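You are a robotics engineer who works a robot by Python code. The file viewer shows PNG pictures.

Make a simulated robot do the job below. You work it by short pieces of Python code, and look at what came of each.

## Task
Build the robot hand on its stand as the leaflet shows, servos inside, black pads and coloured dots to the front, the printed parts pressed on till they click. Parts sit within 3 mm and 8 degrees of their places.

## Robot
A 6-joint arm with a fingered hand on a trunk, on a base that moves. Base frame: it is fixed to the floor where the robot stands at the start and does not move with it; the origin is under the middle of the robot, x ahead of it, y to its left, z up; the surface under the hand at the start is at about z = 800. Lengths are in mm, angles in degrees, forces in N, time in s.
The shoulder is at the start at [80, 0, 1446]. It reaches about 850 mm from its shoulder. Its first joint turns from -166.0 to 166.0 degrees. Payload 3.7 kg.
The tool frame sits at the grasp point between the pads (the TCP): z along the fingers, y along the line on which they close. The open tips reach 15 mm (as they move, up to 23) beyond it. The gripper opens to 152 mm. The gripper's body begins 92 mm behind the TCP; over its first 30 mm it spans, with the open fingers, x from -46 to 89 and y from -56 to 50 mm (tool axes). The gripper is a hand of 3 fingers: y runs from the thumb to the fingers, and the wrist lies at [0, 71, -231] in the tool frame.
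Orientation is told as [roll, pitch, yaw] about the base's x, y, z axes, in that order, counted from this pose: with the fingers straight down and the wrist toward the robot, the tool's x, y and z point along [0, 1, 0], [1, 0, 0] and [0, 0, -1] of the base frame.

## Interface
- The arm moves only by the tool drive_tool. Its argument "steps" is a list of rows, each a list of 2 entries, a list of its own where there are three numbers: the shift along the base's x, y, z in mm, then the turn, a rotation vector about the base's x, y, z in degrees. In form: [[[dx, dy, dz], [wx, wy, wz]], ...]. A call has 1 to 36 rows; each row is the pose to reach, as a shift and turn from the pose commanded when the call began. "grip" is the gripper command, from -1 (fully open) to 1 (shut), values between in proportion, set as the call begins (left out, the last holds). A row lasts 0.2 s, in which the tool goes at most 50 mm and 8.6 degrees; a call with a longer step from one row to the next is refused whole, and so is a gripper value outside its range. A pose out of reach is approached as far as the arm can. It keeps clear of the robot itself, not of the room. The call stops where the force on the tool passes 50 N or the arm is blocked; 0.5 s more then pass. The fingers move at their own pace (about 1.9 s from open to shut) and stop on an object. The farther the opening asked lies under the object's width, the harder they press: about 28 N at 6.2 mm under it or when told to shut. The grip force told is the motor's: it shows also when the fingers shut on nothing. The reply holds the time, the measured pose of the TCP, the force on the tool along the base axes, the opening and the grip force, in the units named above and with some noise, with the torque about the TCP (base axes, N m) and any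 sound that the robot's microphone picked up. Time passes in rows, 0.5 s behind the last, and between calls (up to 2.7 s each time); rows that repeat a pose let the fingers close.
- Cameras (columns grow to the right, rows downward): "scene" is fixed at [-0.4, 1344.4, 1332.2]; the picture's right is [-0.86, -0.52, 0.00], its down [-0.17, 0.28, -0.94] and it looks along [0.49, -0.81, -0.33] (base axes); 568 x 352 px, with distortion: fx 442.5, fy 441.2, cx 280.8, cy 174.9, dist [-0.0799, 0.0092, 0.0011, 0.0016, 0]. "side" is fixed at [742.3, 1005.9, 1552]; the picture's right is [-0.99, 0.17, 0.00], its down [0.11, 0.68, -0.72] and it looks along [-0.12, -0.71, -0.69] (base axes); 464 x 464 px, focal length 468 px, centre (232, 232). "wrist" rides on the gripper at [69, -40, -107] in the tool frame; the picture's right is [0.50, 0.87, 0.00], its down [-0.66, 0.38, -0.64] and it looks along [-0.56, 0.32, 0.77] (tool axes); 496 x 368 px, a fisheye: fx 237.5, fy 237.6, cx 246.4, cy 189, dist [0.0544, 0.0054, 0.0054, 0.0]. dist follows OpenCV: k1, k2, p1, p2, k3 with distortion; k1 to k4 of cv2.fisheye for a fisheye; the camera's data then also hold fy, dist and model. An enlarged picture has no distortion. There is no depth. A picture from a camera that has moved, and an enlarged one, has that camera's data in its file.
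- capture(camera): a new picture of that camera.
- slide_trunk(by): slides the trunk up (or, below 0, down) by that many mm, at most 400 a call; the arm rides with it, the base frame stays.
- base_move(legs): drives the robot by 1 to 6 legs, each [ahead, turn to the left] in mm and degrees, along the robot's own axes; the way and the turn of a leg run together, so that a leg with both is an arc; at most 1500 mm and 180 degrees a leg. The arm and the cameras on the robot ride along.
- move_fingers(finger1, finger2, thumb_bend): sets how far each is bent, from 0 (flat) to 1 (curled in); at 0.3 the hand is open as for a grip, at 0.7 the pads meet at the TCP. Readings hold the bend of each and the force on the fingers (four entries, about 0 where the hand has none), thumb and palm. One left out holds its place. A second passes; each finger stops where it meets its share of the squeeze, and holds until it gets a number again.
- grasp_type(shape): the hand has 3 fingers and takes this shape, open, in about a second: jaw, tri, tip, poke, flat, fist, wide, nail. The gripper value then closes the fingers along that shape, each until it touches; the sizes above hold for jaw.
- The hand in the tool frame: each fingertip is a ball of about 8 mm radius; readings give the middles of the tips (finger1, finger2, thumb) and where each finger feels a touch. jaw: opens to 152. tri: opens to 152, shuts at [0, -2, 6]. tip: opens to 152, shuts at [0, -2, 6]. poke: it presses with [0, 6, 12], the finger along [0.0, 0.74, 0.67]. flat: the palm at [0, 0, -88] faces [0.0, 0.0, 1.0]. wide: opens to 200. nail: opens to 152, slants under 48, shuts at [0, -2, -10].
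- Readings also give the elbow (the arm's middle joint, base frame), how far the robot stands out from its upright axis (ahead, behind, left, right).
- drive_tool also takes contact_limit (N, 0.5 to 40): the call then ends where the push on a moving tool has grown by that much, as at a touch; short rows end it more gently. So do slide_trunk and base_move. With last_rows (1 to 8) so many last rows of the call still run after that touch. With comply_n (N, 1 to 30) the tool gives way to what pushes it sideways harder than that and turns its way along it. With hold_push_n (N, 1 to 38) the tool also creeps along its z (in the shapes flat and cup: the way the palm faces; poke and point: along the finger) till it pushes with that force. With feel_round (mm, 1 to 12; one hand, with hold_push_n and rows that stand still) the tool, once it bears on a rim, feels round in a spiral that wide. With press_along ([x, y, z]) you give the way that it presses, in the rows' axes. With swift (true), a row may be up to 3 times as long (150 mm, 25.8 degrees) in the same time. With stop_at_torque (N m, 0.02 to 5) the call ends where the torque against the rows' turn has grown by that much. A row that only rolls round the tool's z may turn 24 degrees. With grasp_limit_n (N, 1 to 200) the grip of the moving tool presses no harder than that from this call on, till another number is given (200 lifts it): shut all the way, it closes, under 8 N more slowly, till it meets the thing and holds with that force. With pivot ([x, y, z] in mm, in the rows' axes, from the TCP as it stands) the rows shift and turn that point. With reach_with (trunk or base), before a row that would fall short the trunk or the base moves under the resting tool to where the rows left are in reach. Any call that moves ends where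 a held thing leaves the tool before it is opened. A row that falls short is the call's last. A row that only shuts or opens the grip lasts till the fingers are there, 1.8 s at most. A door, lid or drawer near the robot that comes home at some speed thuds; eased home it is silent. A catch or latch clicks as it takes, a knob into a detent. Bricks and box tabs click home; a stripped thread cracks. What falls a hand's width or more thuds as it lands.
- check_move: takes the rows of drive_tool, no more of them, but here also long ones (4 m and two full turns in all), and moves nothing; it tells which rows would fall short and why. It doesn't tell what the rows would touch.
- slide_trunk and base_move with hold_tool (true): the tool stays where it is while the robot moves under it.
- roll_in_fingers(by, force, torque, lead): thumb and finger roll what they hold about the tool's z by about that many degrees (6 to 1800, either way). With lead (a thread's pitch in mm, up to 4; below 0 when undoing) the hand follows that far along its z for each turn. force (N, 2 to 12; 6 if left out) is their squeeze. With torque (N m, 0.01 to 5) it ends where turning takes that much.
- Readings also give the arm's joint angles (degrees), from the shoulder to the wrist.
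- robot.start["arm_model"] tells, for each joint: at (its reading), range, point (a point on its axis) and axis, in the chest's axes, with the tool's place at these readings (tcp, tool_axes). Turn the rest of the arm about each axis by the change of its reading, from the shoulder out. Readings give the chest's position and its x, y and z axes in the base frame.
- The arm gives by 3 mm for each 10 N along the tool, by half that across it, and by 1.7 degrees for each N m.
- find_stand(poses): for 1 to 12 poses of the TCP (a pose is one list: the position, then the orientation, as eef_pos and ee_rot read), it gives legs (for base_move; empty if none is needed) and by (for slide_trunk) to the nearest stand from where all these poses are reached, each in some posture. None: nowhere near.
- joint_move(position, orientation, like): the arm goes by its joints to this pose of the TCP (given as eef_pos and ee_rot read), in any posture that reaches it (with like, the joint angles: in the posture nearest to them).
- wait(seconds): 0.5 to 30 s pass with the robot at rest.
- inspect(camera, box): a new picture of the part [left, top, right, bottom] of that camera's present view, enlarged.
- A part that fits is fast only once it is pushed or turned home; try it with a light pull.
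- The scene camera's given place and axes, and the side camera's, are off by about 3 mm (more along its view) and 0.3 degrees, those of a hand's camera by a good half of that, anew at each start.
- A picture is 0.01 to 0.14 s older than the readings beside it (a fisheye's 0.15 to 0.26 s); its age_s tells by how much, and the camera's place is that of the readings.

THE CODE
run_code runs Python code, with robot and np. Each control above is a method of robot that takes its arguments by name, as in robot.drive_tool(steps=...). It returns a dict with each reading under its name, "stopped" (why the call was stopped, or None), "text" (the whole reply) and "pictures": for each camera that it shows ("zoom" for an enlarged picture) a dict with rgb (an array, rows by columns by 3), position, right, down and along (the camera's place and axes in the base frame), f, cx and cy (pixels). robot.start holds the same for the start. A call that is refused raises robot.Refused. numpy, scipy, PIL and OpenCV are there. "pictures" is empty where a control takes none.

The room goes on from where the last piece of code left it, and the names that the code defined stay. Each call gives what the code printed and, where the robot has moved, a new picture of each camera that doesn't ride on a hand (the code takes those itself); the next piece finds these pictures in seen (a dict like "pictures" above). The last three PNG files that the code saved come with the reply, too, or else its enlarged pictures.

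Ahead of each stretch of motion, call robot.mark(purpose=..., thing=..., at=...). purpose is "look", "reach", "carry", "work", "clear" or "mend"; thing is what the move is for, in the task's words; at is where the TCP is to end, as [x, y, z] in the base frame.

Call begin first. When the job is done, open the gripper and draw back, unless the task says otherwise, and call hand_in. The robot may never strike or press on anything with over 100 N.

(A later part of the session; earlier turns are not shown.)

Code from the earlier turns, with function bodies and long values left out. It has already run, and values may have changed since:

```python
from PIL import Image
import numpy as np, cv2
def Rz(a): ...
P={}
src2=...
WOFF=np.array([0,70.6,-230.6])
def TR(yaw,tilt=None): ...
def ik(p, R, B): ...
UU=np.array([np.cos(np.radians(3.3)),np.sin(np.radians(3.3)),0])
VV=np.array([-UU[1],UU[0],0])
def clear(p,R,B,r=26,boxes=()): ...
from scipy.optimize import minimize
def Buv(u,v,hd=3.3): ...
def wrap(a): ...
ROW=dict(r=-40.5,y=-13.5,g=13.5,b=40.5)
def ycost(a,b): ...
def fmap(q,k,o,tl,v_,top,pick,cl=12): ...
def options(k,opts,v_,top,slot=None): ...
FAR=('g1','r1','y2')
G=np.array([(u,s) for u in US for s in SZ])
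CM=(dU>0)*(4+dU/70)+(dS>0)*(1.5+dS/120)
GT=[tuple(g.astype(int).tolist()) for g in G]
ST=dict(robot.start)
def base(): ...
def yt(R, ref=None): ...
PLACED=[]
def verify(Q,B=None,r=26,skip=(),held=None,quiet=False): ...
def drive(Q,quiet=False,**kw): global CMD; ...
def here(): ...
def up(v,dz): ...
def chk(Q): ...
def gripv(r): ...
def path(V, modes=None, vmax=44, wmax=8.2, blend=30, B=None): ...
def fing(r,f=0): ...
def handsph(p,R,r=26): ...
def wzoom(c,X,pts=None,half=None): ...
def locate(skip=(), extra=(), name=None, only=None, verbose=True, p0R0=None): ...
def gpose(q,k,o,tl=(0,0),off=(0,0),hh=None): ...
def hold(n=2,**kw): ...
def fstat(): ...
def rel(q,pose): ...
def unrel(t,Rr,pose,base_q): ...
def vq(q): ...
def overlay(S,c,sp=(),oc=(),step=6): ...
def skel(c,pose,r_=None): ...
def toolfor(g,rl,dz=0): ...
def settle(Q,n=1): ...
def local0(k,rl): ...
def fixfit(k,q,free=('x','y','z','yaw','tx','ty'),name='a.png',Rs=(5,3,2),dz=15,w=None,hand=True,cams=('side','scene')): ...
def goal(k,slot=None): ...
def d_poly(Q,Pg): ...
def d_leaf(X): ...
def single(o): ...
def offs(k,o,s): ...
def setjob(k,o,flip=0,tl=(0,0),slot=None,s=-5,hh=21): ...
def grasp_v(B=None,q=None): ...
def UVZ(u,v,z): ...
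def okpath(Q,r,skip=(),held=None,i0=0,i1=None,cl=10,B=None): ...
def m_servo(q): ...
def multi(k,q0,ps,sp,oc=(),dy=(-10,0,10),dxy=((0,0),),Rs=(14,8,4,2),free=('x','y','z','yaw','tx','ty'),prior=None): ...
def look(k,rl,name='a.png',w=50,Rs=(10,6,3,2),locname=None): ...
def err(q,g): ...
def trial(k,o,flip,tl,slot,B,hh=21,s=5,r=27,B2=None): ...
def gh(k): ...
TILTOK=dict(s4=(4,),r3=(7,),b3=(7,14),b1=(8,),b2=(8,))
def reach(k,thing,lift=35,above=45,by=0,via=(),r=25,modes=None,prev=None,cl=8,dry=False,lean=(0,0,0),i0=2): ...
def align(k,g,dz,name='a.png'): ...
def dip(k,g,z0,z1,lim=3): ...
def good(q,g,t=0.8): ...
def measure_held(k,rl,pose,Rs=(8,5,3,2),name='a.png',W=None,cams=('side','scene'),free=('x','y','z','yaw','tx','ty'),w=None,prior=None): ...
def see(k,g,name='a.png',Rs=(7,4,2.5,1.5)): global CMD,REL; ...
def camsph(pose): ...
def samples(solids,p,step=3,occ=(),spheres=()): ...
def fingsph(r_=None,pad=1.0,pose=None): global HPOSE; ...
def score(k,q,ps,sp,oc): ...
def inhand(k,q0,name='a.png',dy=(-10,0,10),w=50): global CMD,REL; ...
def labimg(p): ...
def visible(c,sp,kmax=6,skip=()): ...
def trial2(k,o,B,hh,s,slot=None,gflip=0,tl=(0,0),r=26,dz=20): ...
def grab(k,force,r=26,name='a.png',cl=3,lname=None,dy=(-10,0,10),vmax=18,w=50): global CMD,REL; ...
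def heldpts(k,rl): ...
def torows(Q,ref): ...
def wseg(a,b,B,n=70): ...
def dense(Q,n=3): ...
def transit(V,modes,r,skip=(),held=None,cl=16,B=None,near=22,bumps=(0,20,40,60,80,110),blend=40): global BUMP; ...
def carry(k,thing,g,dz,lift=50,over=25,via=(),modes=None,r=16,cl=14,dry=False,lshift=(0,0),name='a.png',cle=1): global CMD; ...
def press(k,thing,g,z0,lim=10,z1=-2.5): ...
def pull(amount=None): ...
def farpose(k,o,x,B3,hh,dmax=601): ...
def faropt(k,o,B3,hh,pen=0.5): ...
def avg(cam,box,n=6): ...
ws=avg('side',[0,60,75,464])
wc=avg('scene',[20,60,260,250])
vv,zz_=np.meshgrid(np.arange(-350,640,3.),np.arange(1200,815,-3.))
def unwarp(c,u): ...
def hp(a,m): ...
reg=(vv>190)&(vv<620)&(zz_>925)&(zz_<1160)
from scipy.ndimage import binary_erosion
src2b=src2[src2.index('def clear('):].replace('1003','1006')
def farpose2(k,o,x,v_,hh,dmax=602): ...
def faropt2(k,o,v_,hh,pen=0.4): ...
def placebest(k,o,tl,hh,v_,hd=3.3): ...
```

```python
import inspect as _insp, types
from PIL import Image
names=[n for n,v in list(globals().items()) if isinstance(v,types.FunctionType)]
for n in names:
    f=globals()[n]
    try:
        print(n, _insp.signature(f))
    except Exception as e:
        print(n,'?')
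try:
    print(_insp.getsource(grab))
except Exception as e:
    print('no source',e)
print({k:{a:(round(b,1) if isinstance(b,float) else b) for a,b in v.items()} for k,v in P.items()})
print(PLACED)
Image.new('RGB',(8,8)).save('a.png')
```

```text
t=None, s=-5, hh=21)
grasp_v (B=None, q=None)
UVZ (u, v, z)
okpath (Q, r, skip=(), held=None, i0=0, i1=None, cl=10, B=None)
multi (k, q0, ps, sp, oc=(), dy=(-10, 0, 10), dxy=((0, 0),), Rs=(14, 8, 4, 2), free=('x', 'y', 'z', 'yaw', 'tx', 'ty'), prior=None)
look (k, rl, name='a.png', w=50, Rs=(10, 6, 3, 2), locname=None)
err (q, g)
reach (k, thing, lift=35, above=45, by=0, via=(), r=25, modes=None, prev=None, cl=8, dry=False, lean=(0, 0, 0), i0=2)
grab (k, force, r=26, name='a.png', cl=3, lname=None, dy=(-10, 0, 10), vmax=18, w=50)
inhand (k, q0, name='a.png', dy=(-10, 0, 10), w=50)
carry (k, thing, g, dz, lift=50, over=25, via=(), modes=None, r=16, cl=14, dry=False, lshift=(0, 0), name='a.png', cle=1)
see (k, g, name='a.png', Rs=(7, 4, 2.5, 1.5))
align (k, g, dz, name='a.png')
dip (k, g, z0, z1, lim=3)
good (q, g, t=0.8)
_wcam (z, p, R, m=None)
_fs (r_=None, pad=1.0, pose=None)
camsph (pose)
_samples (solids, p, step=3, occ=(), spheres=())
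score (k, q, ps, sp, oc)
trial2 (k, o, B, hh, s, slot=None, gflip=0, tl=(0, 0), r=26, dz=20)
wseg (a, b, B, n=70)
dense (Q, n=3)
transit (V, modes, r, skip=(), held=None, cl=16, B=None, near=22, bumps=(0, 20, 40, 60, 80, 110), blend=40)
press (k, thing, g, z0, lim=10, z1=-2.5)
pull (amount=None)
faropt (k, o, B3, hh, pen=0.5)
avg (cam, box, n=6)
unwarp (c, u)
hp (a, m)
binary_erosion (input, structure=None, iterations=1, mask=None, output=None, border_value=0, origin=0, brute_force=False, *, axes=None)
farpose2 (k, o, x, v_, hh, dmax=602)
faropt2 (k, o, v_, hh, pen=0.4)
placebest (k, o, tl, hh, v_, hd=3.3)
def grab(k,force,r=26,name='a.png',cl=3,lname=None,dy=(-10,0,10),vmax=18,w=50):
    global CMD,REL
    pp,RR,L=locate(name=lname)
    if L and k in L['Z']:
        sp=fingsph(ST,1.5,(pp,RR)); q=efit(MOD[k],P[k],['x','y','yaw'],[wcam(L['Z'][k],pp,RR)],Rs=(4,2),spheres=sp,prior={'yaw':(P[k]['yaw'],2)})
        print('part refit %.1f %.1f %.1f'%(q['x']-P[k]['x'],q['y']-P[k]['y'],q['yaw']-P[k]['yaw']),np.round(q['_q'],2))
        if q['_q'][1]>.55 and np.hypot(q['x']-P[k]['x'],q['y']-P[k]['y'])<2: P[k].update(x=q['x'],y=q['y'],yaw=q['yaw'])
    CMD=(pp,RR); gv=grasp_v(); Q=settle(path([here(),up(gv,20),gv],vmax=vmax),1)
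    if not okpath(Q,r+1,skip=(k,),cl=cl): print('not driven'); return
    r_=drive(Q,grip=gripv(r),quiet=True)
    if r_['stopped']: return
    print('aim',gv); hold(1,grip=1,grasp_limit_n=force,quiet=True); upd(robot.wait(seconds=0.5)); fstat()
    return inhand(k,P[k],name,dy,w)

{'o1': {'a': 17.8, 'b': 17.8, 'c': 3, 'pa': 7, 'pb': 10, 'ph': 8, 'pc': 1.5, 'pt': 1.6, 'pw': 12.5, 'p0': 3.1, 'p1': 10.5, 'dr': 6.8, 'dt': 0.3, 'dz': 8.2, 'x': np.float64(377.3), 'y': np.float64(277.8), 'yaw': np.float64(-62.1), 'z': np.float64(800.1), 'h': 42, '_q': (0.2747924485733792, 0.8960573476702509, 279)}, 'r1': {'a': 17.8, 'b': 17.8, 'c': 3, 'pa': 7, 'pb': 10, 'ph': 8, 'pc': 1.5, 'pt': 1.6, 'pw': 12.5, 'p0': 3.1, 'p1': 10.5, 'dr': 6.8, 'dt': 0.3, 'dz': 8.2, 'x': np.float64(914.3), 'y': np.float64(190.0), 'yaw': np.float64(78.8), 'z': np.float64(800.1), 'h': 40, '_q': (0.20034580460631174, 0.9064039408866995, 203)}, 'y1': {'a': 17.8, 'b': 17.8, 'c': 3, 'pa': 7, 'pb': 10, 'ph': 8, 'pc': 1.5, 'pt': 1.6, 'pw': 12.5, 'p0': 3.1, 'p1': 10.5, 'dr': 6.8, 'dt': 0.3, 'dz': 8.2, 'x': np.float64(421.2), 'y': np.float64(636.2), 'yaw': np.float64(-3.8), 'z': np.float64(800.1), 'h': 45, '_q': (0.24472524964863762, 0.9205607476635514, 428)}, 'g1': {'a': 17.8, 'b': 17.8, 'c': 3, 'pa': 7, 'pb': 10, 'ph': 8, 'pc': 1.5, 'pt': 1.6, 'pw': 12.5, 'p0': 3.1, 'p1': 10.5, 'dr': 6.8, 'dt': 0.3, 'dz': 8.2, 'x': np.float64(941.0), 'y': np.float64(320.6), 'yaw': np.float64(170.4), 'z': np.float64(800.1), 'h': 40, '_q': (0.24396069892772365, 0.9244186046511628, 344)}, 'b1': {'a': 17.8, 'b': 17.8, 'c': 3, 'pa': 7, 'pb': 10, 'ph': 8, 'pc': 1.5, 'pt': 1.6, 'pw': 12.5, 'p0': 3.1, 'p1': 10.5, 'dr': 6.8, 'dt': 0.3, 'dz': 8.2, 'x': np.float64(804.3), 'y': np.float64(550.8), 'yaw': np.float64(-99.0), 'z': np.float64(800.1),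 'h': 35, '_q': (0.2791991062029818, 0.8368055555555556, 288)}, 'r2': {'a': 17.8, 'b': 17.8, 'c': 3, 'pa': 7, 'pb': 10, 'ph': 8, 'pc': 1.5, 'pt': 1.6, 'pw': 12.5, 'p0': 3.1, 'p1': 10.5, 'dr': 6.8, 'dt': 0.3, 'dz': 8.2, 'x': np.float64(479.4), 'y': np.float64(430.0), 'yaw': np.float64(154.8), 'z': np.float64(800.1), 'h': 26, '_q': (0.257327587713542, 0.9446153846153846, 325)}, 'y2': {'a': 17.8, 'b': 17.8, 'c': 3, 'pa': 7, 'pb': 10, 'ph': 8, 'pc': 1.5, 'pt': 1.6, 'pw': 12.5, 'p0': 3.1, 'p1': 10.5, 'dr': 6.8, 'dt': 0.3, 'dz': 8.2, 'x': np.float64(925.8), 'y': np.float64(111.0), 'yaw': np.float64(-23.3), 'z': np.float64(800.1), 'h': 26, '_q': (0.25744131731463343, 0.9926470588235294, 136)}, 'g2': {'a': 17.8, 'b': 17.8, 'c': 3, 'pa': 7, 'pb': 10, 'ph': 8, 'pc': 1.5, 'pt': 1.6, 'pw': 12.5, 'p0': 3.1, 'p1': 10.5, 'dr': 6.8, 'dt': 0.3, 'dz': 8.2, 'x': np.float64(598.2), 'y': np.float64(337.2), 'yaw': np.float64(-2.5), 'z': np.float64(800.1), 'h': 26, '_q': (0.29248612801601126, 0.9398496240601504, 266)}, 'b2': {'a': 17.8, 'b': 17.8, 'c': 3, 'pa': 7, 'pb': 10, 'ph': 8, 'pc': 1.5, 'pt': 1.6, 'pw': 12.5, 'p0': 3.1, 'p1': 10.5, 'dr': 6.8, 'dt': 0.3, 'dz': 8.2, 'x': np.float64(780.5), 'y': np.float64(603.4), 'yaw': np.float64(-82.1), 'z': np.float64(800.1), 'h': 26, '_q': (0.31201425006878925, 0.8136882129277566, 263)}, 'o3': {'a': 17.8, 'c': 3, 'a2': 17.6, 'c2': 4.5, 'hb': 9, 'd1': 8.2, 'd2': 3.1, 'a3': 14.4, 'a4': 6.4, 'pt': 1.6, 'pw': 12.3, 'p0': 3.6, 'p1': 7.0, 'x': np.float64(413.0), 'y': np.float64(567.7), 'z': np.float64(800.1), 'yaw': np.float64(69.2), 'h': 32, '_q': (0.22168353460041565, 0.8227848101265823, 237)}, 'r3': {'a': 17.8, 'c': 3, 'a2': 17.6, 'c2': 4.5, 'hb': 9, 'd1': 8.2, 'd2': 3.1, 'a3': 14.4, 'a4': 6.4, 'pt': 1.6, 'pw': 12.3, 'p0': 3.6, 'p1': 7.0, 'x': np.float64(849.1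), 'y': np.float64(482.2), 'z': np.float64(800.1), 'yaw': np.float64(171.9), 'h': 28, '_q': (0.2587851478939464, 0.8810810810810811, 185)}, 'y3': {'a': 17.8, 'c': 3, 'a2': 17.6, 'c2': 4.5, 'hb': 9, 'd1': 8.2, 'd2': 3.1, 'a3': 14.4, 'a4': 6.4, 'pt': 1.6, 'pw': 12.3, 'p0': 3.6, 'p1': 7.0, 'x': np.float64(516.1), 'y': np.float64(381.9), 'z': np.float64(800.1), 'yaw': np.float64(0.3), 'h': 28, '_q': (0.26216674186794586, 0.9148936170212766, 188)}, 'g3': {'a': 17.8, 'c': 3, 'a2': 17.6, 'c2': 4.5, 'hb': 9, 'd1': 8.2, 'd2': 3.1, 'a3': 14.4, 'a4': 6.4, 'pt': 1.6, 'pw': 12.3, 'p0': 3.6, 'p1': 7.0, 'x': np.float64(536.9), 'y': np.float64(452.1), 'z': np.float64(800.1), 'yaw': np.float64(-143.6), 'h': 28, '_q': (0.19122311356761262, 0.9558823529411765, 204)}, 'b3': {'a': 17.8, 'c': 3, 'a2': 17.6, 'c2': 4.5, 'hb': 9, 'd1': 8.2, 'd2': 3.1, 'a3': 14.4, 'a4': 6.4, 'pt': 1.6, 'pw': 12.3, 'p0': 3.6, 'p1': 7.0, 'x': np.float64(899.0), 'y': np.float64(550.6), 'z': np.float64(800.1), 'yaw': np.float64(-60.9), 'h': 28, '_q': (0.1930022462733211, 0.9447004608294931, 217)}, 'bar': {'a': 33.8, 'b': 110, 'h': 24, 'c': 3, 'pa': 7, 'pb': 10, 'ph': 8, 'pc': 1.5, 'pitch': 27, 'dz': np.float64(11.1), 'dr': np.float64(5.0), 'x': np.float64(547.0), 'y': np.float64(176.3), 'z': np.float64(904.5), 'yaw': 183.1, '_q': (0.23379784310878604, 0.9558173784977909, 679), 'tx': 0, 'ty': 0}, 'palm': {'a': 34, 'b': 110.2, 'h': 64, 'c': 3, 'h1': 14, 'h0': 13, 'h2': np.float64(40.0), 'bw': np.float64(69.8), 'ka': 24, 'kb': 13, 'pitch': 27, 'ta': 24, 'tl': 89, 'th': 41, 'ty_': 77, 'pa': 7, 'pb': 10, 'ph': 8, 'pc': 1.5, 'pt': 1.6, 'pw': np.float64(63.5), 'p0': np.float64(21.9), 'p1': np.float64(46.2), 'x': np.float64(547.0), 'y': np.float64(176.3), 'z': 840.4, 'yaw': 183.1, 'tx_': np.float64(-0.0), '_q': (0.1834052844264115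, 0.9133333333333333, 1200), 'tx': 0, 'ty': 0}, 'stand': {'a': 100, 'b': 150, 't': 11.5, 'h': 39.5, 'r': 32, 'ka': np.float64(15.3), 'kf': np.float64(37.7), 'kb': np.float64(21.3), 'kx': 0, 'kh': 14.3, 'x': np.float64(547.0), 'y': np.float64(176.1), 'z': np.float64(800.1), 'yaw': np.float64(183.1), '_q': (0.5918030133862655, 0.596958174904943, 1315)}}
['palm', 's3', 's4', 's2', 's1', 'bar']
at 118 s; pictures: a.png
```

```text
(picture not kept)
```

```python
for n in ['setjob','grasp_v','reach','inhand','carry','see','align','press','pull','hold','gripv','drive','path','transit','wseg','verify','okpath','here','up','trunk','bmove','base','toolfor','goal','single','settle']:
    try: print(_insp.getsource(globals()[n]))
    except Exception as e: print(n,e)
Image.new('RGB',(8,8)).save('a.png')
```

```text
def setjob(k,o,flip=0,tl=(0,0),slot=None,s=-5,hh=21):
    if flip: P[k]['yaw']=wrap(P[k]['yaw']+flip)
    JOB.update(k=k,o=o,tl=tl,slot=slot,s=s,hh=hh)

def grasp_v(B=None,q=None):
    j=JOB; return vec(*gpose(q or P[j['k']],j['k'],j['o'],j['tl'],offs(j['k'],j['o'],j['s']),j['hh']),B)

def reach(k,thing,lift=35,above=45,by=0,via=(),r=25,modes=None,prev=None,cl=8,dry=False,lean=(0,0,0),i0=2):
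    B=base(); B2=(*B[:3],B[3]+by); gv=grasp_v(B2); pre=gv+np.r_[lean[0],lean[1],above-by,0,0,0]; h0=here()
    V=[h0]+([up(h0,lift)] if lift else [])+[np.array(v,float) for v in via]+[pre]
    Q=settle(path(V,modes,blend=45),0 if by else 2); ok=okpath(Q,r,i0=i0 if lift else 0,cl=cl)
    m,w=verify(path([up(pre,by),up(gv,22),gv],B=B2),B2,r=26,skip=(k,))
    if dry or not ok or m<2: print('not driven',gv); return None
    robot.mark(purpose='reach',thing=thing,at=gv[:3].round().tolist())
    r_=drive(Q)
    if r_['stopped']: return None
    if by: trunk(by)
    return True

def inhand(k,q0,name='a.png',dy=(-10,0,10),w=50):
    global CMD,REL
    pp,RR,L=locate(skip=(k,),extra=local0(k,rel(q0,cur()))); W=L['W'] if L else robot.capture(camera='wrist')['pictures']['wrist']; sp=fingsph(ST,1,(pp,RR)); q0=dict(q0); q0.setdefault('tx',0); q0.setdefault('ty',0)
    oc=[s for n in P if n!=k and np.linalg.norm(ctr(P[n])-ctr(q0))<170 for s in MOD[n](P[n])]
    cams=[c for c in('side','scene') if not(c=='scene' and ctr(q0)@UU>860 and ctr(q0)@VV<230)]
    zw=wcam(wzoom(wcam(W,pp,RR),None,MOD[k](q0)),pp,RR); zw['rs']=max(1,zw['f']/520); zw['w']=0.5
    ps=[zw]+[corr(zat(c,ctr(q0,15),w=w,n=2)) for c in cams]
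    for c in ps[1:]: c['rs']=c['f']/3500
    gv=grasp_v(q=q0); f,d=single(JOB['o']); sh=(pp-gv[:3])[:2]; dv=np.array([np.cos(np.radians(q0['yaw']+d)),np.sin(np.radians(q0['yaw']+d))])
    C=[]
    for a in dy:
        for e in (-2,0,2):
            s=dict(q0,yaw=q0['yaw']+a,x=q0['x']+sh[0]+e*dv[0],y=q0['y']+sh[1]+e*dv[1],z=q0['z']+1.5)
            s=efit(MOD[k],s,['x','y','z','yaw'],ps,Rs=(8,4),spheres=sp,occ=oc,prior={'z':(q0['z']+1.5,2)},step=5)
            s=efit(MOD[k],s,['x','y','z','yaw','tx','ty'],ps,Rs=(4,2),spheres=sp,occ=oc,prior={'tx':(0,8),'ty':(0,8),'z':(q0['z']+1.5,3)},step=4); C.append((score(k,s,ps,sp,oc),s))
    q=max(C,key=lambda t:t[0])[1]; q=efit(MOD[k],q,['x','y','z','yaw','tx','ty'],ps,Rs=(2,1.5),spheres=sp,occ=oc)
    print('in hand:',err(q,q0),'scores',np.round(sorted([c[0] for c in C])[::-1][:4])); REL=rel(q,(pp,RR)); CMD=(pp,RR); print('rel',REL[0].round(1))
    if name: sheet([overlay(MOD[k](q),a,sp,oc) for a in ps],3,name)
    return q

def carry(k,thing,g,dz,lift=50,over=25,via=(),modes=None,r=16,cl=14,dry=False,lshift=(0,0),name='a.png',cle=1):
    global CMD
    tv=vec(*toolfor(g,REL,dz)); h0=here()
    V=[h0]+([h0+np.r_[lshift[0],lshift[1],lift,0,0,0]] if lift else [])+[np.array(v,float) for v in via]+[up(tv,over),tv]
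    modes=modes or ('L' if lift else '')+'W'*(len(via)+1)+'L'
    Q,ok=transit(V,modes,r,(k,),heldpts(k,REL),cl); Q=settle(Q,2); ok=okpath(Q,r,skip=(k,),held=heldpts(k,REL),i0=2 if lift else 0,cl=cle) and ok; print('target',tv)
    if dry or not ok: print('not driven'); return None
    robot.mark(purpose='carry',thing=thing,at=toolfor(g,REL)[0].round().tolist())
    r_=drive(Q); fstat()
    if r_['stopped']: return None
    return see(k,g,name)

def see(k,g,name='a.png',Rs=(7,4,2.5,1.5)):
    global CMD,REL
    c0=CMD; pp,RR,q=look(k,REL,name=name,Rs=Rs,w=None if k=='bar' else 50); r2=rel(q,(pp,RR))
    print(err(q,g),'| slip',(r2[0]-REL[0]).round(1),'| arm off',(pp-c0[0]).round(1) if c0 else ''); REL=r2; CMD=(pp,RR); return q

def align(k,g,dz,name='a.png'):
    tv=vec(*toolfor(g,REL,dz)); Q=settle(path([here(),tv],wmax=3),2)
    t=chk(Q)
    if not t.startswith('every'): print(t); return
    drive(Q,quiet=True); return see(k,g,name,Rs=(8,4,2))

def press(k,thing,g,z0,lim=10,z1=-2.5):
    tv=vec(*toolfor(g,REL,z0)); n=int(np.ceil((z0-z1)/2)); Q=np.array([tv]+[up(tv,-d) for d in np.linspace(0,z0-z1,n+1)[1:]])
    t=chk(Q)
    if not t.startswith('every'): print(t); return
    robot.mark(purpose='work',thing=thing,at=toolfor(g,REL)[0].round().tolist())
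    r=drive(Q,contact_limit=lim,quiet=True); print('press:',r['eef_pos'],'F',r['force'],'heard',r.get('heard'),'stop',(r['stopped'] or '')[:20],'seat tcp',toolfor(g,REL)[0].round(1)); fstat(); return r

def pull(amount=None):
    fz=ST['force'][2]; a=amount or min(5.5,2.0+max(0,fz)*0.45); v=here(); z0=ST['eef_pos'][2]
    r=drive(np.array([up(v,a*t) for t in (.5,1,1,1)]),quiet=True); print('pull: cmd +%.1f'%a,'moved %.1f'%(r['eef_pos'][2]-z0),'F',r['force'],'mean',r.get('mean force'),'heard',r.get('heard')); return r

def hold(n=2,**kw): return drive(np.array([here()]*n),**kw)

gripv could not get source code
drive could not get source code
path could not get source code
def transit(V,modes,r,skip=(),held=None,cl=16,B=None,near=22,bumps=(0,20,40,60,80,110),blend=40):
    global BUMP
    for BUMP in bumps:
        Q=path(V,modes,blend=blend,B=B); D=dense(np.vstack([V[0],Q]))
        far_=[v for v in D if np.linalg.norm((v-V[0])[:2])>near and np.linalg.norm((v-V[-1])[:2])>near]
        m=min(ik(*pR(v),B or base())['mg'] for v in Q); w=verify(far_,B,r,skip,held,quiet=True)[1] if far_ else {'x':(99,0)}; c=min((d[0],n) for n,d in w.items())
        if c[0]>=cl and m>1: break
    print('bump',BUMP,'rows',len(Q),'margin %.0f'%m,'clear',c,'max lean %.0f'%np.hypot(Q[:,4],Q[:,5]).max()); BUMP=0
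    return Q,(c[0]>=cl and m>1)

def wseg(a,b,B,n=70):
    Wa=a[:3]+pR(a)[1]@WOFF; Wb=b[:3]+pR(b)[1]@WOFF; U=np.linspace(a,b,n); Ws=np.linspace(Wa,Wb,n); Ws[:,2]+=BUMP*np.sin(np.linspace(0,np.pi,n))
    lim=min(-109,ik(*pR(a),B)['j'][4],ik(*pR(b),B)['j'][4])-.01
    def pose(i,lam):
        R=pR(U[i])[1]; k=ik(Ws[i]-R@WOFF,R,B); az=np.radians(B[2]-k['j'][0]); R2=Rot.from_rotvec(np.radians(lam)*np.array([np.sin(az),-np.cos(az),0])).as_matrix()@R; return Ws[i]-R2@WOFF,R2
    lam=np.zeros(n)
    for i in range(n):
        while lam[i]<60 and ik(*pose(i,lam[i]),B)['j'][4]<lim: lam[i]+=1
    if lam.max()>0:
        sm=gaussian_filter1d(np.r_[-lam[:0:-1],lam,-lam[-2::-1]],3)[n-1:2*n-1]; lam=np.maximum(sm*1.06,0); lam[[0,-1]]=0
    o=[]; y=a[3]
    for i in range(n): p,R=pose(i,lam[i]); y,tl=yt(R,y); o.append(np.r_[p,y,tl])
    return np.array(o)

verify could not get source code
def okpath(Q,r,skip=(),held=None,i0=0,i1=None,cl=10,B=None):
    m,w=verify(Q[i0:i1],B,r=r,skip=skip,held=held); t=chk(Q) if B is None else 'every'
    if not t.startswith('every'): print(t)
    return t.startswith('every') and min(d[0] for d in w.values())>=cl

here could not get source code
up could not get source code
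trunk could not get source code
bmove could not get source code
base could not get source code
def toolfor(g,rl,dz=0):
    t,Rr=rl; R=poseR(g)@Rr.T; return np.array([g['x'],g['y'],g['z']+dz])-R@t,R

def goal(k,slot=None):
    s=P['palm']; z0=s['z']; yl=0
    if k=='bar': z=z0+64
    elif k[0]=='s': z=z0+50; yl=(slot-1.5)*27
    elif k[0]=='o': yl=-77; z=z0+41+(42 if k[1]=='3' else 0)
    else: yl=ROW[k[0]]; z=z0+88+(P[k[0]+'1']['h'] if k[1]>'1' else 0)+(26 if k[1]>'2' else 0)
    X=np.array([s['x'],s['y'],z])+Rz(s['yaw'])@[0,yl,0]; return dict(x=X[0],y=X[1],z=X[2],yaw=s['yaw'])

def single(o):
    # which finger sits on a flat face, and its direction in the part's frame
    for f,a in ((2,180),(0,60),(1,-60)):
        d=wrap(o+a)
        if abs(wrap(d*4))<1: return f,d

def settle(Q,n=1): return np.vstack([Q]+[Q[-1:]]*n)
at 118 s; pictures: a.png
```

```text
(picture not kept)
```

```python
print(names)
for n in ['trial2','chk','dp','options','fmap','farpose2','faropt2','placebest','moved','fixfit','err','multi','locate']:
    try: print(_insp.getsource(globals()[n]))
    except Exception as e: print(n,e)
Image.new('RGB',(8,8)).save('a.png')
```

```text
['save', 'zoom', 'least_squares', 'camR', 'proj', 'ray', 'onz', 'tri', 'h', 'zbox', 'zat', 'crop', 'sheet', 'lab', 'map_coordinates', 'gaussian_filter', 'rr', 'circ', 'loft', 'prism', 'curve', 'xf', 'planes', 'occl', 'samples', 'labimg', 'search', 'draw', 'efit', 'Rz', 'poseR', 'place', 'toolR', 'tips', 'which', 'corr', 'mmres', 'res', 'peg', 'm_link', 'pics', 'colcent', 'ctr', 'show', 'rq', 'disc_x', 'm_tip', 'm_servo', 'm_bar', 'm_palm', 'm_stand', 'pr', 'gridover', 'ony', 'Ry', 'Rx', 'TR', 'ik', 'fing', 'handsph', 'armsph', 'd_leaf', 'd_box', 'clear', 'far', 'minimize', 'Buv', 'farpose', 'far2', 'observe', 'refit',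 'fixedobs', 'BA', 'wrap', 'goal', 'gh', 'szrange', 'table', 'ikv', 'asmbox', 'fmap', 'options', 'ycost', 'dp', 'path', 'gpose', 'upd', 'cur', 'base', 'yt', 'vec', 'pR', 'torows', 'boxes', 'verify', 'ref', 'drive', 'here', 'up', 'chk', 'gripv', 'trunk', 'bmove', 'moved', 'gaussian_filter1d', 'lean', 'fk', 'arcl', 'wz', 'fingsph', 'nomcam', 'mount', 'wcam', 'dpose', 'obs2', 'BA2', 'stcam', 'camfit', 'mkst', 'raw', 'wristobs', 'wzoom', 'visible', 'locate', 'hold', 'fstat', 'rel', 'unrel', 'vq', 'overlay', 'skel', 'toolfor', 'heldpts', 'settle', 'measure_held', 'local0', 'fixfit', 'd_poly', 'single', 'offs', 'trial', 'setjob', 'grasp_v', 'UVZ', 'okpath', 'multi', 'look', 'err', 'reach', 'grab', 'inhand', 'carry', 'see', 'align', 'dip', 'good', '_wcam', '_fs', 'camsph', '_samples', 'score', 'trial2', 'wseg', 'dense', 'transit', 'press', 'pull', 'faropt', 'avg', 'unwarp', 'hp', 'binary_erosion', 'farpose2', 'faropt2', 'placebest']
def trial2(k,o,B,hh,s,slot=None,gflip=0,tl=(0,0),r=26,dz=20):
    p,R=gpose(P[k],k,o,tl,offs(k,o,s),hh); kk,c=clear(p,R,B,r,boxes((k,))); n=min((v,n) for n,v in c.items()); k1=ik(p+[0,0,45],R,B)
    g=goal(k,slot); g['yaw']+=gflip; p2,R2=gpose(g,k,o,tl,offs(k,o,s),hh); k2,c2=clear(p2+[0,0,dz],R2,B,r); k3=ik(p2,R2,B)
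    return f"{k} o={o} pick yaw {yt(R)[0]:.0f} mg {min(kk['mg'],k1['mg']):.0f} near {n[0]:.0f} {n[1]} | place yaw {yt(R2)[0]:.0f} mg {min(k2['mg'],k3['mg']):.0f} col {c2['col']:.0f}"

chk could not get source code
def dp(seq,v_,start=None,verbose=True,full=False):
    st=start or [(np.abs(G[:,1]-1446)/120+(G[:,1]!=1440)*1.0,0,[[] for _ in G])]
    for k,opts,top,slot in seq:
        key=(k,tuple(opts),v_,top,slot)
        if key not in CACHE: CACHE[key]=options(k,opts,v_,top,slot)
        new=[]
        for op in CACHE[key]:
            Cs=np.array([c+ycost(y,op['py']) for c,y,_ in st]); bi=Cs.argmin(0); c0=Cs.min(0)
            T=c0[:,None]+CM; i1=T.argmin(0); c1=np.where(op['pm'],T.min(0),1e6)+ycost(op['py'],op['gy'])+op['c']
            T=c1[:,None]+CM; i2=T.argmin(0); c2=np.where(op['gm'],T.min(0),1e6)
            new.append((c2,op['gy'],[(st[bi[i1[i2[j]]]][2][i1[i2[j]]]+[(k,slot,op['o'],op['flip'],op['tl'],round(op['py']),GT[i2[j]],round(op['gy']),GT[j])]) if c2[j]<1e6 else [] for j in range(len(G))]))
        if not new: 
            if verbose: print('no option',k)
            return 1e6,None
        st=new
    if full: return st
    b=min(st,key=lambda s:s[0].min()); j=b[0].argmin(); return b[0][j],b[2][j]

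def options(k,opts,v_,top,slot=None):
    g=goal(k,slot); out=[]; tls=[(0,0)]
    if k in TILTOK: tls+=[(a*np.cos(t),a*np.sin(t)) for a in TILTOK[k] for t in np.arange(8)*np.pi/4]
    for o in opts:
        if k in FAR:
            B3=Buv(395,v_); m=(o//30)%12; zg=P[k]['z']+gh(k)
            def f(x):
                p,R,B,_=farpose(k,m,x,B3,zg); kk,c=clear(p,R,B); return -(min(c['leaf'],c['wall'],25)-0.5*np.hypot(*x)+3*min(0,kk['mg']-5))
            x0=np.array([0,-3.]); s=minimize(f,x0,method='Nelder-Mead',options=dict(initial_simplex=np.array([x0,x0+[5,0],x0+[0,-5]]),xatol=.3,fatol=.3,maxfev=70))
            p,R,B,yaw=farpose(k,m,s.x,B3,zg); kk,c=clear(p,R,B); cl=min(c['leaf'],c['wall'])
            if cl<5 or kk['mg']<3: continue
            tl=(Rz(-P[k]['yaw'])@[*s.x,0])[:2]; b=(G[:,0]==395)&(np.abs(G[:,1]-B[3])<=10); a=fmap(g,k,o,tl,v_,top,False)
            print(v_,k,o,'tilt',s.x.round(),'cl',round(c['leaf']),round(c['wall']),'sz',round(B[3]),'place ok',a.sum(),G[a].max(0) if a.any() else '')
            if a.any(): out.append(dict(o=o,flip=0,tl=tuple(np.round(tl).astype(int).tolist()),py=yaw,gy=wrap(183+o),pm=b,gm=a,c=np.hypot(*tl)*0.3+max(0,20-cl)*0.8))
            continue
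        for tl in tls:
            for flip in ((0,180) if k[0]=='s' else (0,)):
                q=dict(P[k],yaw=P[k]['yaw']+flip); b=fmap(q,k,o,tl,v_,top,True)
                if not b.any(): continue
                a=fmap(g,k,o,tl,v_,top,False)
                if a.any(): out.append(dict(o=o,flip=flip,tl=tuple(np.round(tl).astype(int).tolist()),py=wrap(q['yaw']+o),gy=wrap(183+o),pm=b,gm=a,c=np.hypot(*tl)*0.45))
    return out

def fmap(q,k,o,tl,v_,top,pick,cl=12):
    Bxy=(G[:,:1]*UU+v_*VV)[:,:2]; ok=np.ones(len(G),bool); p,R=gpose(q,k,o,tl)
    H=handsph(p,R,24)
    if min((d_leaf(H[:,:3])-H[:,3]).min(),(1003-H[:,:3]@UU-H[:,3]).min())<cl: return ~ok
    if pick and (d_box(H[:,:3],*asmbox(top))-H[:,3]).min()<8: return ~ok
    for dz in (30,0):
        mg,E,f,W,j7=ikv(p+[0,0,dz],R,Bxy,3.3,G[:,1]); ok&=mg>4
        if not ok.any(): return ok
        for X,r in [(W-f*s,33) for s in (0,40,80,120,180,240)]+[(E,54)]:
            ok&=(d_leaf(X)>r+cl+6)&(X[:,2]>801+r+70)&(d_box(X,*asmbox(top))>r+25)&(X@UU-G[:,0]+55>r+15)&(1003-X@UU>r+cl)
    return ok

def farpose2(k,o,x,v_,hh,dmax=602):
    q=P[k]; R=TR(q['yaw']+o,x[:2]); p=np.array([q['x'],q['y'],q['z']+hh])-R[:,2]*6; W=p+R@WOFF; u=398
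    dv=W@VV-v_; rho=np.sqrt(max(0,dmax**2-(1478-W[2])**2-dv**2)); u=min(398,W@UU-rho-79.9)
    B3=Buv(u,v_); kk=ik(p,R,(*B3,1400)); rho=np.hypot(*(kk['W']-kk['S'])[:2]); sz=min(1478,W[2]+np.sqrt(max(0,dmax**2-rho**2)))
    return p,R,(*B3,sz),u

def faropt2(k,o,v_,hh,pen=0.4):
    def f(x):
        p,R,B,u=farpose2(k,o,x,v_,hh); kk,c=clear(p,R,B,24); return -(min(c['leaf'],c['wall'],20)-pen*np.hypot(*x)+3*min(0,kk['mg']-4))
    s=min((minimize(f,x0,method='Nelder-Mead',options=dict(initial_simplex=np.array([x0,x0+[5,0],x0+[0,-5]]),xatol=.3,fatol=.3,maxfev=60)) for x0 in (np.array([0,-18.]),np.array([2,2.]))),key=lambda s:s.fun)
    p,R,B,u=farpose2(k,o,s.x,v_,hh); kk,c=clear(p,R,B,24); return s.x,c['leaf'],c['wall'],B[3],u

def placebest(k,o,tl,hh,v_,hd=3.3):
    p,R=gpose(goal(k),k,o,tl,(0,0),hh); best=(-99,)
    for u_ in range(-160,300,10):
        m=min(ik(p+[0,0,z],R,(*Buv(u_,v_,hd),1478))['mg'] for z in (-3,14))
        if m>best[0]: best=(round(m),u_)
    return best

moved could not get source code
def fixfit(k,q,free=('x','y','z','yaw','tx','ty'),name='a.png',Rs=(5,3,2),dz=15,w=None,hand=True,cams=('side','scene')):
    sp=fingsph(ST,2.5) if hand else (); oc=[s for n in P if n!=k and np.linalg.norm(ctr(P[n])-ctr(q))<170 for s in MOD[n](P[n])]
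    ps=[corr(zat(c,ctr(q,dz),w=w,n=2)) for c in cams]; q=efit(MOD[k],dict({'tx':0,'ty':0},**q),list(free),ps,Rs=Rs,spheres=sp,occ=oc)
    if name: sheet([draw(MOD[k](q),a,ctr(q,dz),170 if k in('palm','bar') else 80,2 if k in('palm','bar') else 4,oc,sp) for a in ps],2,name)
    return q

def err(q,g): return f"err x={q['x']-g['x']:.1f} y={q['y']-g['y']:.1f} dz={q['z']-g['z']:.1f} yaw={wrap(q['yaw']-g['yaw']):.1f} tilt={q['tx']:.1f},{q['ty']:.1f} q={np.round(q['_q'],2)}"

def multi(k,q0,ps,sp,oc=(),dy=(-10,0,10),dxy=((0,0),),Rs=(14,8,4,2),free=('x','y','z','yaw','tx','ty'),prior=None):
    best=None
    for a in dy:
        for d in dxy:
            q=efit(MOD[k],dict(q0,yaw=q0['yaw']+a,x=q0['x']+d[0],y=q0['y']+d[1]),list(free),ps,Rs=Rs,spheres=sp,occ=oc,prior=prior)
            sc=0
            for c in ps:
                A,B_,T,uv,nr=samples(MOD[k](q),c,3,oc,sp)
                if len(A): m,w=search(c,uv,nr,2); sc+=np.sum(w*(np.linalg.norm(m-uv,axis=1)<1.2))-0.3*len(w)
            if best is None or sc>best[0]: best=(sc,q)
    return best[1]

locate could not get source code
at 118 s; pictures: a.png
```

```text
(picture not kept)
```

```python
B=base(); print(B, here().round(1), ST['joints'] if 'joints' in ST else list(ST.keys()))
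for o in (-30,90,-150):
    print(single(o), trial2('o1',o,B,34,0))
    for du,dz in ((0,-60),(0,-120),(-50,0),(-50,-60)):
        print('   ',du,dz,trial2('o1',o,(B[0]+du*UU[0],B[1]+du*UU[1],B[2],B[3]+dz),34,0))
Image.new('RGB',(8,8)).save('a.png')
```

```text
(26.55, 244.8, 3.6, 1476.7) [564.5 176.7 923.6 119.6   2.4   7.1] ['stopped', 'text', 'time', 'eef_pos', 'ee_rot', 'force', 'mean force', 'ft_torque', 'gripper_width', 'gripper_force', 'shape', 'bend', 'finger forces', 'fingertips', 'touch', 'joint angles', 'elbow', "joints allow a turn about the tool's z of", 'trunk travel left (down, up)', 'robot x, y, heading', 'stands out', 'chest position', 'chest axes', 'pictures']
(1, -90) o1 o=-30 pick yaw -92 mg 18 near 86 stand | place yaw 153 mg 26 col 141
    0 -60 o1 o=-30 pick yaw -92 mg 8 near 86 stand | place yaw 153 mg 22 col 145
    0 -120 o1 o=-30 pick yaw -92 mg -2 near 86 stand | place yaw 153 mg 18 col 154
    -50 0 o1 o=-30 pick yaw -92 mg 20 near 86 stand | place yaw 153 mg 28 col 161
    -50 -60 o1 o=-30 pick yaw -92 mg 10 near 86 stand | place yaw 153 mg 23 col 164
(2, -90) o1 o=90 pick yaw 28 mg -15 near 86 stand | place yaw -87 mg 14 col 168
    0 -60 o1 o=90 pick yaw 28 mg -27 near 86 stand | place yaw -87 mg 4 col 170
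    0 -120 o1 o=90 pick yaw 28 mg -39 near 86 stand | place yaw -87 mg -4 col 176
    -50 0 o1 o=90 pick yaw 28 mg -11 near 86 stand | place yaw -87 mg 16 col 192
    -50 -60 o1 o=90 pick yaw 28 mg -24 near 86 stand | place yaw -87 mg 11 col 189
(0, -90) o1 o=-150 pick yaw 148 mg 41 near 49 col | place yaw 33 mg -4 col 195
    0 -60 o1 o=-150 pick yaw 148 mg 28 near 41 col | place yaw 33 mg -18 col 192
    0 -120 o1 o=-150 pick yaw 148 mg 17 near 47 col | place yaw 33 mg -28 col 195
    -50 0 o1 o=-150 pick yaw 148 mg 44 near 84 stand | place yaw 33 mg -29 col 220
    -50 -60 o1 o=-150 pick yaw 148 mg 36 near 84 stand | place yaw 33 mg -4 col 217
at 118 s; pictures: a.png
```

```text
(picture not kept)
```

```python
def mgmap(k,o,hh,s=0,tl=(0,0),us=range(-160,300,20),szs=(1478,1440,1400,1360,1320,1280,1240),v_=243,pick=False,zs=(-3,25)):
    q=P[k] if pick else goal(k)
    p,R=gpose(q,k,o,tl,offs(k,o,s),hh)
    print(k,'o',o,'pick' if pick else 'place','yaw %.0f'%yt(R)[0]); print('     ',' '.join('%4d'%u for u in us))
    for sz in szs:
        print(sz,' ',' '.join('%4d'%max(-99,min(ik(p+[0,0,z],R,(*Buv(u_,v_,3.6),sz))['mg'] for z in zs)) for u_ in us))
mgmap('o1',-150,34,szs=(1478,1440,1400))
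mgmap('o1',-150,34,pick=True,szs=(1478,1440,1400))
mgmap('g1',-150,31,tl=(Rz(-P['g1']['yaw'])@[-5,-25,0])[:2],szs=(1478,1440,1400))
Image.new('RGB',(8,8)).save('a.png')
```

```text
o1 o -150 place yaw 33
      -160 -140 -120 -100  -80  -60  -40  -20    0   20   40   60   80  100  120  140  160  180  200  220  240  260  280
1478    -99  -99  -99  -99  -93  -75  -58  -40  -23   -6   -5   -9  -12  -15  -17  -19  -21  -22  -23  -24  -24  -25  -25
1440    -99  -99  -99  -94  -76  -58  -40  -22   -4   -9  -14  -17  -20  -22  -24  -26  -28  -29  -30  -31  -32  -32  -32
1400    -99  -99  -97  -78  -60  -41  -23   -4  -13  -17  -21  -24  -27  -29  -31  -33  -34  -36  -37  -38  -39  -39  -40
o1 o -150 pick yaw 148
      -160 -140 -120 -100  -80  -60  -40  -20    0   20   40   60   80  100  120  140  160  180  200  220  240  260  280
1478     20   34   43   44   45   45   45   46   47   48   45   43   40   38   37   35   34   32   29   27   23   12    3
1440     42   41   41   41   40   40   41   41   42   40   37   34   32   30   28   26   25   23   23   22   18    6   -3
1400     37   37   36   36   36   36   36   37   34   31   28   26   23   21   19   17   16   14   14   13   11    0  -10
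g1 o -150 place yaw 33
      -160 -140 -120 -100  -80  -60  -40  -20    0   20   40   60   80  100  120  140  160  180  200  220  240  260  280
1478    -51  -33  -15    2   14   10    7    5    2    1    0   -1   -2   -3   -4   -4   -4   -4   -3   -3   -2    0    1
1440    -35  -17    0   11    7    3    0   -1   -3   -5   -7   -8   -9  -10  -11  -12  -12  -12  -12  -11  -10   -9   -7
1400    -21   -2    9    4    0   -3   -5   -8  -10  -12  -14  -15  -17  -18  -19  -19  -20  -20  -20  -20  -19  -18  -17
at 118 s; pictures: a.png
```

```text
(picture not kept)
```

```python
B=base()
for tx,ty in [(0,-6),(0,-8),(0,-10),(0,-12),(0,-15),(-5,-8),(5,-8),(-8,0),(8,0),(-8,-8),(8,-8)]:
    tl=tuple((Rz(-183.05)@[tx,ty,0])[:2])
    print(tx,ty,trial2('o1',-150,B,34,0,tl=tl))
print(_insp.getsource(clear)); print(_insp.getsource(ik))
Image.new('RGB',(8,8)).save('a.png')
```

```text
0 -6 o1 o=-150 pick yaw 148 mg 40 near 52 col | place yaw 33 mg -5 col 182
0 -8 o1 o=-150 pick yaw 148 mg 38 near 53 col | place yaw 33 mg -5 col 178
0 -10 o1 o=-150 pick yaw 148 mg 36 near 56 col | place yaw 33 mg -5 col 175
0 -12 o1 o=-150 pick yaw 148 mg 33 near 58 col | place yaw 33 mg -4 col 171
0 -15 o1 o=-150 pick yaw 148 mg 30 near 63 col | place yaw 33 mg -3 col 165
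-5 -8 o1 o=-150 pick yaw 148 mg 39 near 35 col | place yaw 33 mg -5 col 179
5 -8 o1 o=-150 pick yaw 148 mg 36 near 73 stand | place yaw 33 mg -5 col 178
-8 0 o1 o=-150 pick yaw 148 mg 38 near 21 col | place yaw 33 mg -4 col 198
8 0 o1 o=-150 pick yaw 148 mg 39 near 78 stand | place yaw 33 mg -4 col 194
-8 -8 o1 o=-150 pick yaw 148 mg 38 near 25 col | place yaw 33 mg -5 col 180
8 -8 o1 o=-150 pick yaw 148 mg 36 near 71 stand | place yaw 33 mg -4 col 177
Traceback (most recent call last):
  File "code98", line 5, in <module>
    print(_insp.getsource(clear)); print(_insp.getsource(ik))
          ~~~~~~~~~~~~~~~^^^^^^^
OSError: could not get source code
at 118 s; pictures: none, as the robot has not moved
```

```python
print(np.unique(G[:,0]),np.unique(G[:,1]),G.shape)
print(CM[0,:5],CM[0,np.where(G[:,1]==G[0,1])[0][:6]])
print(ycost(120,-92),ycost(153,-147),ycost(171,-177),ycost(90,0), TILTOK, FAR, ROW)
print([ (k,gh(k)) for k in ('o1','y1','b1','r2','o3','r3')])
Image.new('RGB',(8,8)).save('a.png')
```

```text
[-120. -100.  -80.  -60.  -40.  -20.    0.   20.   40.   60.   80.  100.  120.  140.  160.  180.  200.  220.  240.  260.  280.  300.  320.  340.  360.  380.
  395.] [1120. 1140. 1160. 1180. 1200. 1220. 1240. 1260. 1280. 1300. 1320. 1340. 1360. 1380. 1400. 1420. 1440. 1460. 1474.] (513, 2)
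[0.   1.67 1.83 2.   2.17] [0.   4.29 4.57 4.86 5.14 5.43]
5.533333333333333 7.0 7.8 1.5 {'s4': (4,), 'r3': (7,), 'b3': (7, 14), 'b1': (8,), 'b2': (8,)} ('g1', 'r1', 'y2') {'r': -40.5, 'y': -13.5, 'g': 13.5, 'b': 40.5}
[('o1', 34), ('y1', 37), ('b1', 27), ('r2', 18), ('o3', 20), ('r3', 16)]
at 118 s; pictures: a.png
```

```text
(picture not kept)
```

```python
import itertools, time
FM=[-90,30,150]; FP=[90,-150,-30]; ALL=list(range(-150,181,30))
CACHE={}
def faropts(k,lst,v_,top):
    out=[]
    for o,x,sz in lst:
        tl=(Rz(-P[k]['yaw'])@[*x,0])[:2]; b=(G[:,0]==395)&(np.abs(G[:,1]-sz)<=10); a=fmap(goal(k),k,o,tl,v_,top,False)
        print(k,o,b.sum(),a.sum())
        if a.any(): out.append(dict(o=o,flip=0,tl=tuple(np.round(tl).astype(int).tolist()),py=wrap(P[k]['yaw']+o),gy=wrap(183+o),pm=b,gm=a,c=0))
    return out
TOP={'1':975,'2':1003,'3':1030}
OPT={}
for k in P:
    if k[0] in 'orygb' and k[1] in '123':
        if k=='g1': OPT[k]=faropts(k,[(-150,(-5,-25),1474)],243,928)
        elif k=='r1': OPT[k]=faropts(k,[(-150,(-15,-6),1474)],243,975)
        elif k=='y2': OPT[k]=faropts(k,[(-30,(-14,-10),1420),(0,(-7,-11),1400)],243,975)
        else: OPT[k]=options(k,FP if k[0]=='o' else ALL,243,TOP[k[1]],None)
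        print(k,sorted({(op['o'],round(op['py']),round(op['gy']),round(np.hypot(*op['tl']))) for op in OPT[k]}))
Image.new('RGB',(8,8)).save('a.png')
```

```text
o1 [(-30, -92, 153, 0), (90, 28, -87, 0)]
r1 -150 1 0
r1 []
y1 [(-120, -124, 63, 0), (-90, -94, 93, 0), (-60, -64, 123, 0), (-30, -34, 153, 0), (0, -4, -177, 0), (30, 26, -147, 0)]
g1 -150 1 12
g1 [(-150, 20, 33, 25)]
b1 [(-120, 141, 63, 0), (-120, 141, 63, 8), (-90, 171, 93, 0), (-90, 171, 93, 8), (-60, -159, 123, 0), (-60, -159, 123, 8), (-30, -129, 153, 0), (-30, -129, 153, 8), (0, -99, -177, 8), (30, -69, -147, 8), (60, -39, -117, 8), (90, -9, -87, 8)]
r2 [(-60, 95, 123, 0), (-30, 125, 153, 0), (0, 155, -177, 0), (30, -175, -147, 0), (60, -145, -117, 0), (90, -115, -87, 0)]
y2 -30 1 104
y2 0 1 15
y2 [(-30, -53, 153, 17), (0, -23, -177, 13)]
g2 [(-90, -93, 93, 0), (-30, -33, 153, 0), (90, 87, -87, 0)]
b2 [(-120, 158, 63, 0), (-120, 158, 63, 8), (-90, -172, 93, 0), (-90, -172, 93, 8), (-60, -142, 123, 0), (-60, -142, 123, 8), (-30, -112, 153, 0), (-30, -112, 153, 8), (0, -82, -177, 0), (0, -82, -177, 8), (30, -52, -147, 0), (30, -52, -147, 8), (60, -22, -117, 0), (60, -22, -117, 8), (90, 8, -87, 8)]
o3 [(90, 159, -87, 0)]
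r3 [(-90, 82, 93, 7), (-60, 112, 123, 0), (-60, 112, 123, 7), (-30, 142, 153, 0), (-30, 142, 153, 7), (0, 172, -177, 0), (0, 172, -177, 7)]
y3 [(-60, -60, 123, 0), (-30, -30, 153, 0), (90, 90, -87, 0)]
g3 [(-90, 126, 93, 0), (-60, 156, 123, 0), (-30, -174, 153, 0), (0, -144, -177, 0), (30, -114, -147, 0), (60, -84, -117, 0), (90, -54, -87, 0)]
b3 [(-90, -151, 93, 14)]
at 118 s; pictures: a.png
```

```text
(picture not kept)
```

```python
tl=(Rz(-P['r1']['yaw'])@[-20,-6,0])[:2]
OPT['r1']=[dict(o=-150,flip=0,tl=tuple(np.round(tl).astype(int).tolist()),py=wrap(P['r1']['yaw']-150),gy=33,pm=(G[:,0]==395)&(G[:,1]==1474),gm=(G[:,0]==-60)&(G[:,1]==1474),c=0)]
ORD='rygb'
def allowed(k,done):
    if k[0]=='o': return FP if not(k=='o3' and 'r3' in done) else []
    i=ORD.index(k[0]); pl=i>0 and ORD[i-1]+k[1] in done; mi=i<3 and ORD[i+1]+k[1] in done
    if k in('g1',) and (pl or mi): return []
    if k=='y2' and (pl or mi): return []
    return [] if pl and mi else FM if pl else FP if mi else ALL
def stepdp(keys,st0):
    S={frozenset():st0}
    for n in range(len(keys)):
        N={}
        for done,st in S.items():
            Cs0=np.array([c for c,y,_ in st]); ys=np.array([y for c,y,_ in st])
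            for k in keys:
                if k in done: continue
                al=allowed(k,done)
                for op in OPT[k]:
                    if op['o'] not in al: continue
                    Cs=Cs0+np.array([ycost(y,op['py']) for y in ys])[:,None]; bi=Cs.argmin(0); c0=Cs.min(0)
                    pi=np.where(op['pm'])[0]; T=c0[:,None]+CM[:,pi]; i1=T.argmin(0); c1=T.min(0)+ycost(op['py'],op['gy'])+op['c']
                    gi=np.where(op['gm'])[0]; T=c1[:,None]+CM[np.ix_(pi,gi)]; i2=T.argmin(0); c2=np.full(len(G),1e6); c2[gi]=T.min(0); H=[None]*len(G)
                    for a,j in enumerate(gi):
                        if c2[j]<1e6: j0=i1[i2[a]]; H[j]=st[bi[j0]][2][j0]+[(k,op['o'],op['tl'],round(op['py']),GT[pi[i2[a]]],round(op['gy']),GT[j])]
                    d=N.setdefault(done|{k},{}); key=round(op['gy'])
                    if key in d:
                        c_,_,H_=d[key]; m=c2<c_; d[key]=(np.where(m,c2,c_),key,[a if b else c for a,b,c in zip(H,m,H_)])
                    else: d[key]=(c2,key,H)
        S={a:list(b.values()) for a,b in N.items()}
    return S[frozenset(keys)]
j0=np.where((G[:,0]==40)&(G[:,1]==1474))[0][0]; c=np.full(len(G),1e6); c[j0]=0
t=time.time()
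st=[(c,120,[[] for _ in G])]
for keys in (['o1','r1','y1','g1','b1'],['r2','y2','g2','b2'],['o3','r3','y3','g3','b3']):
    st=stepdp(keys,st)
b=min(st,key=lambda s:s[0].min()); j=b[0].argmin(); print(b[0][j],time.time()-t)
for x in b[2][j]: print(x)
Image.new('RGB',(8,8)).save('a.png')
```

```text
194.5030684397891 1.9592320919036865
('g1', -150, (1, 25), 20, (395, 1474), 33, (-40, 1474))
('y1', -30, (0, 0), -34, (140, 1474), 153, (140, 1474))
('r1', -150, (-10, 18), -71, (395, 1474), 33, (-60, 1474))
('o1', -30, (0, 0), -92, (-60, 1420), 153, (-60, 1420))
('b1', -90, (0, 0), 171, (300, 1420), 93, (300, 1420))
('y2', 0, (-2, -13), -23, (395, 1400), -177, (220, 1474))
('g2', -90, (0, 0), -93, (220, 1474), 93, (220, 1474))
('r2', -30, (0, 0), 125, (220, 1474), 153, (220, 1474))
('b2', 30, (8, 0), -52, (220, 1200), -147, (220, 1460))
('g3', 30, (0, 0), -114, (220, 1460), -147, (220, 1460))
('b3', -90, (10, -10), -151, (395, 1460), 93, (40, 1460))
('o3', 90, (0, 0), 159, (40, 1460), -87, (40, 1460))
('y3', -30, (0, 0), -30, (100, 1460), 153, (100, 1460))
('r3', -30, (0, 0), 142, (220, 1220), 153, (220, 1474))
at 118 s; pictures: a.png
```

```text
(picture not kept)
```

```python
st=stepdp(['o1'],[(c,120,[[] for _ in G])])
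for keys in (['r1','y1','g1','b1'],['r2','y2','g2','b2'],['o3','r3','y3','g3','b3']):
    st=stepdp(keys,st)
b=min(st,key=lambda s:s[0].min()); j=b[0].argmin(); print(b[0][j])
for x in b[2][j]: print(x)
setjob('o1',-30,0,(0,0),None,s=0,hh=34)
gv=grasp_v(); h0=here(); print(gv,h0)
V=[h0,up(h0,35),up(gv,45)]
Q,ok=transit(V,'LW',26,(),None,16); print(ok); print(Q[::3].round(0)); print(chk(Q[:36]))
Image.new('RGB',(8,8)).save('a.png')
```

```text
194.90306843978914
('o1', -30, (0, 0), -92, (40, 1474), 153, (40, 1474))
('g1', -150, (1, 25), 20, (395, 1474), 33, (-40, 1474))
('y1', -30, (0, 0), -34, (220, 1474), 153, (220, 1474))
('b1', -90, (0, 0), 171, (220, 1300), 93, (220, 1474))
('r1', -150, (-10, 18), -71, (395, 1474), 33, (-60, 1474))
('y2', 0, (-2, -13), -23, (395, 1400), -177, (220, 1474))
('g2', -90, (0, 0), -93, (220, 1474), 93, (220, 1474))
('r2', -30, (0, 0), 125, (220, 1474), 153, (220, 1474))
('b2', 30, (8, 0), -52, (220, 1200), -147, (220, 1460))
('g3', 30, (0, 0), -114, (220, 1460), -147, (220, 1460))
('b3', -90, (10, -10), -151, (395, 1460), 93, (40, 1460))
('o3', 90, (0, 0), 159, (40, 1460), -87, (40, 1460))
('y3', -30, (0, 0), -30, (100, 1460), 153, (100, 1460))
('r3', -30, (0, 0), 142, (220, 1220), 153, (220, 1474))
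[377.28 277.82 840.11 -92.06   0.    -0.  ] [564.5  176.67 923.59 119.57   2.43   7.08]
bump 80 rows 32 margin 7 clear (19, 'bar') max lean 49
True
[[ 564.  176.  948.  119.    2.    7.]
 [ 521.  164.  981.   95.    2.    5.]
 [ 528.  160.  995.   74.    1.   -7.]
 [ 563.  162. 1009.   56.   -0.  -24.]
 [ 586.  171. 1025.   36.   -2.  -39.]
 [ 590.  188. 1030.   13.   -3.  -48.]
 [ 568.  213. 1012.  -12.   -4.  -47.]
 [ 524.  237.  978.  -35.   -4.  -39.]
 [ 466.  257.  942.  -55.   -3.  -24.]
 [ 403.  273.  913.  -73.   -1.   -8.]
 [ 378.  278.  888.  -90.   -0.   -0.]]
every row is in reach
at 118 s; pictures: scene, side, a.png
```

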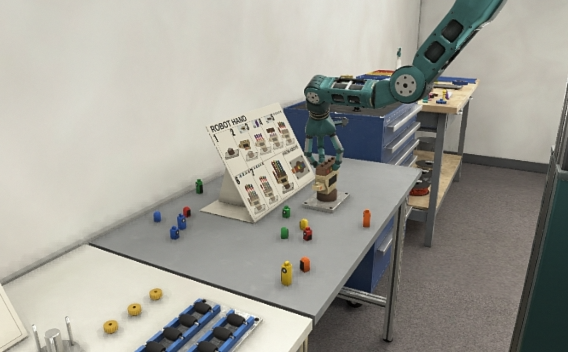

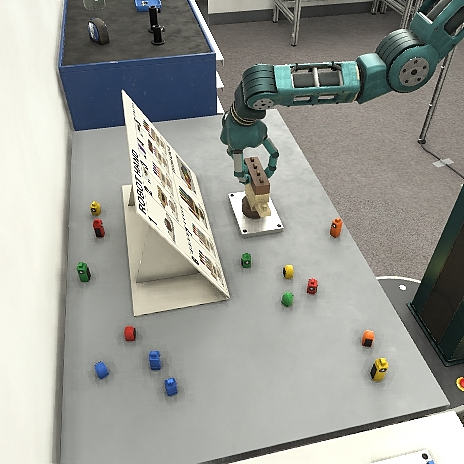

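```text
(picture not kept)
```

```python
def reach2(k,thing,lift=35,above=45,via=(),r=26,cl=14,grip=None,nh=0,modes=None,dry=False,lshift=(0,0),cl0=0):
    gv=grasp_v(); h0=here()
    V=[h0]+([h0+np.r_[lshift[0],lshift[1],lift,0,0,0]] if lift else [])+[np.array(v,float) for v in via]+[up(gv,above)]
    Q,ok=transit(V,modes or ('L' if lift else '')+'W'*(len(via)+1),r,(),None,cl); Q=settle(Q,2)
    ok=okpath(Q,r,i0=1 if lift else 0,cl=cl0) and ok
    m,w=verify(path([up(gv,above),up(gv,22),gv]),None,r=27,skip=(k,))
    if dry or not ok or m<2: print('not driven',gv); return None
    if nh:
        robot.mark(purpose='clear',thing=LAST,at=up(h0,lift)[:3].round().tolist()); hold(nh,grip=grip,quiet=True)
    robot.mark(purpose='reach',thing=thing,at=gv[:3].round().tolist())
    r_=drive(Q,**({} if grip is None else dict(grip=grip)))
    return not r_['stopped']
LAST='knuckle bar'
print(reach2('o1','orange base link',lift=40,r=46,cl=12,grip=gripv(46),nh=2,dry=True))
```

```text
bump 80 rows 33 margin 7 clear (21, 'bar') max lean 49
34 rows; joint margin (6.8, 25, [11.0, -0.0, 104.0, 33.0, -108.0, 58.0]) max dj 8 near: {'bar': (16, 0)}
2 rows; joint margin (23.1, 0, [13.0, -4.0, 90.0, 40.0, -92.0, 83.0]) max dj 3 near: {}
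not driven [377.28 277.82 840.11 -92.06   0.    -0.  ]
None
at 118 s; pictures: scene, side
```

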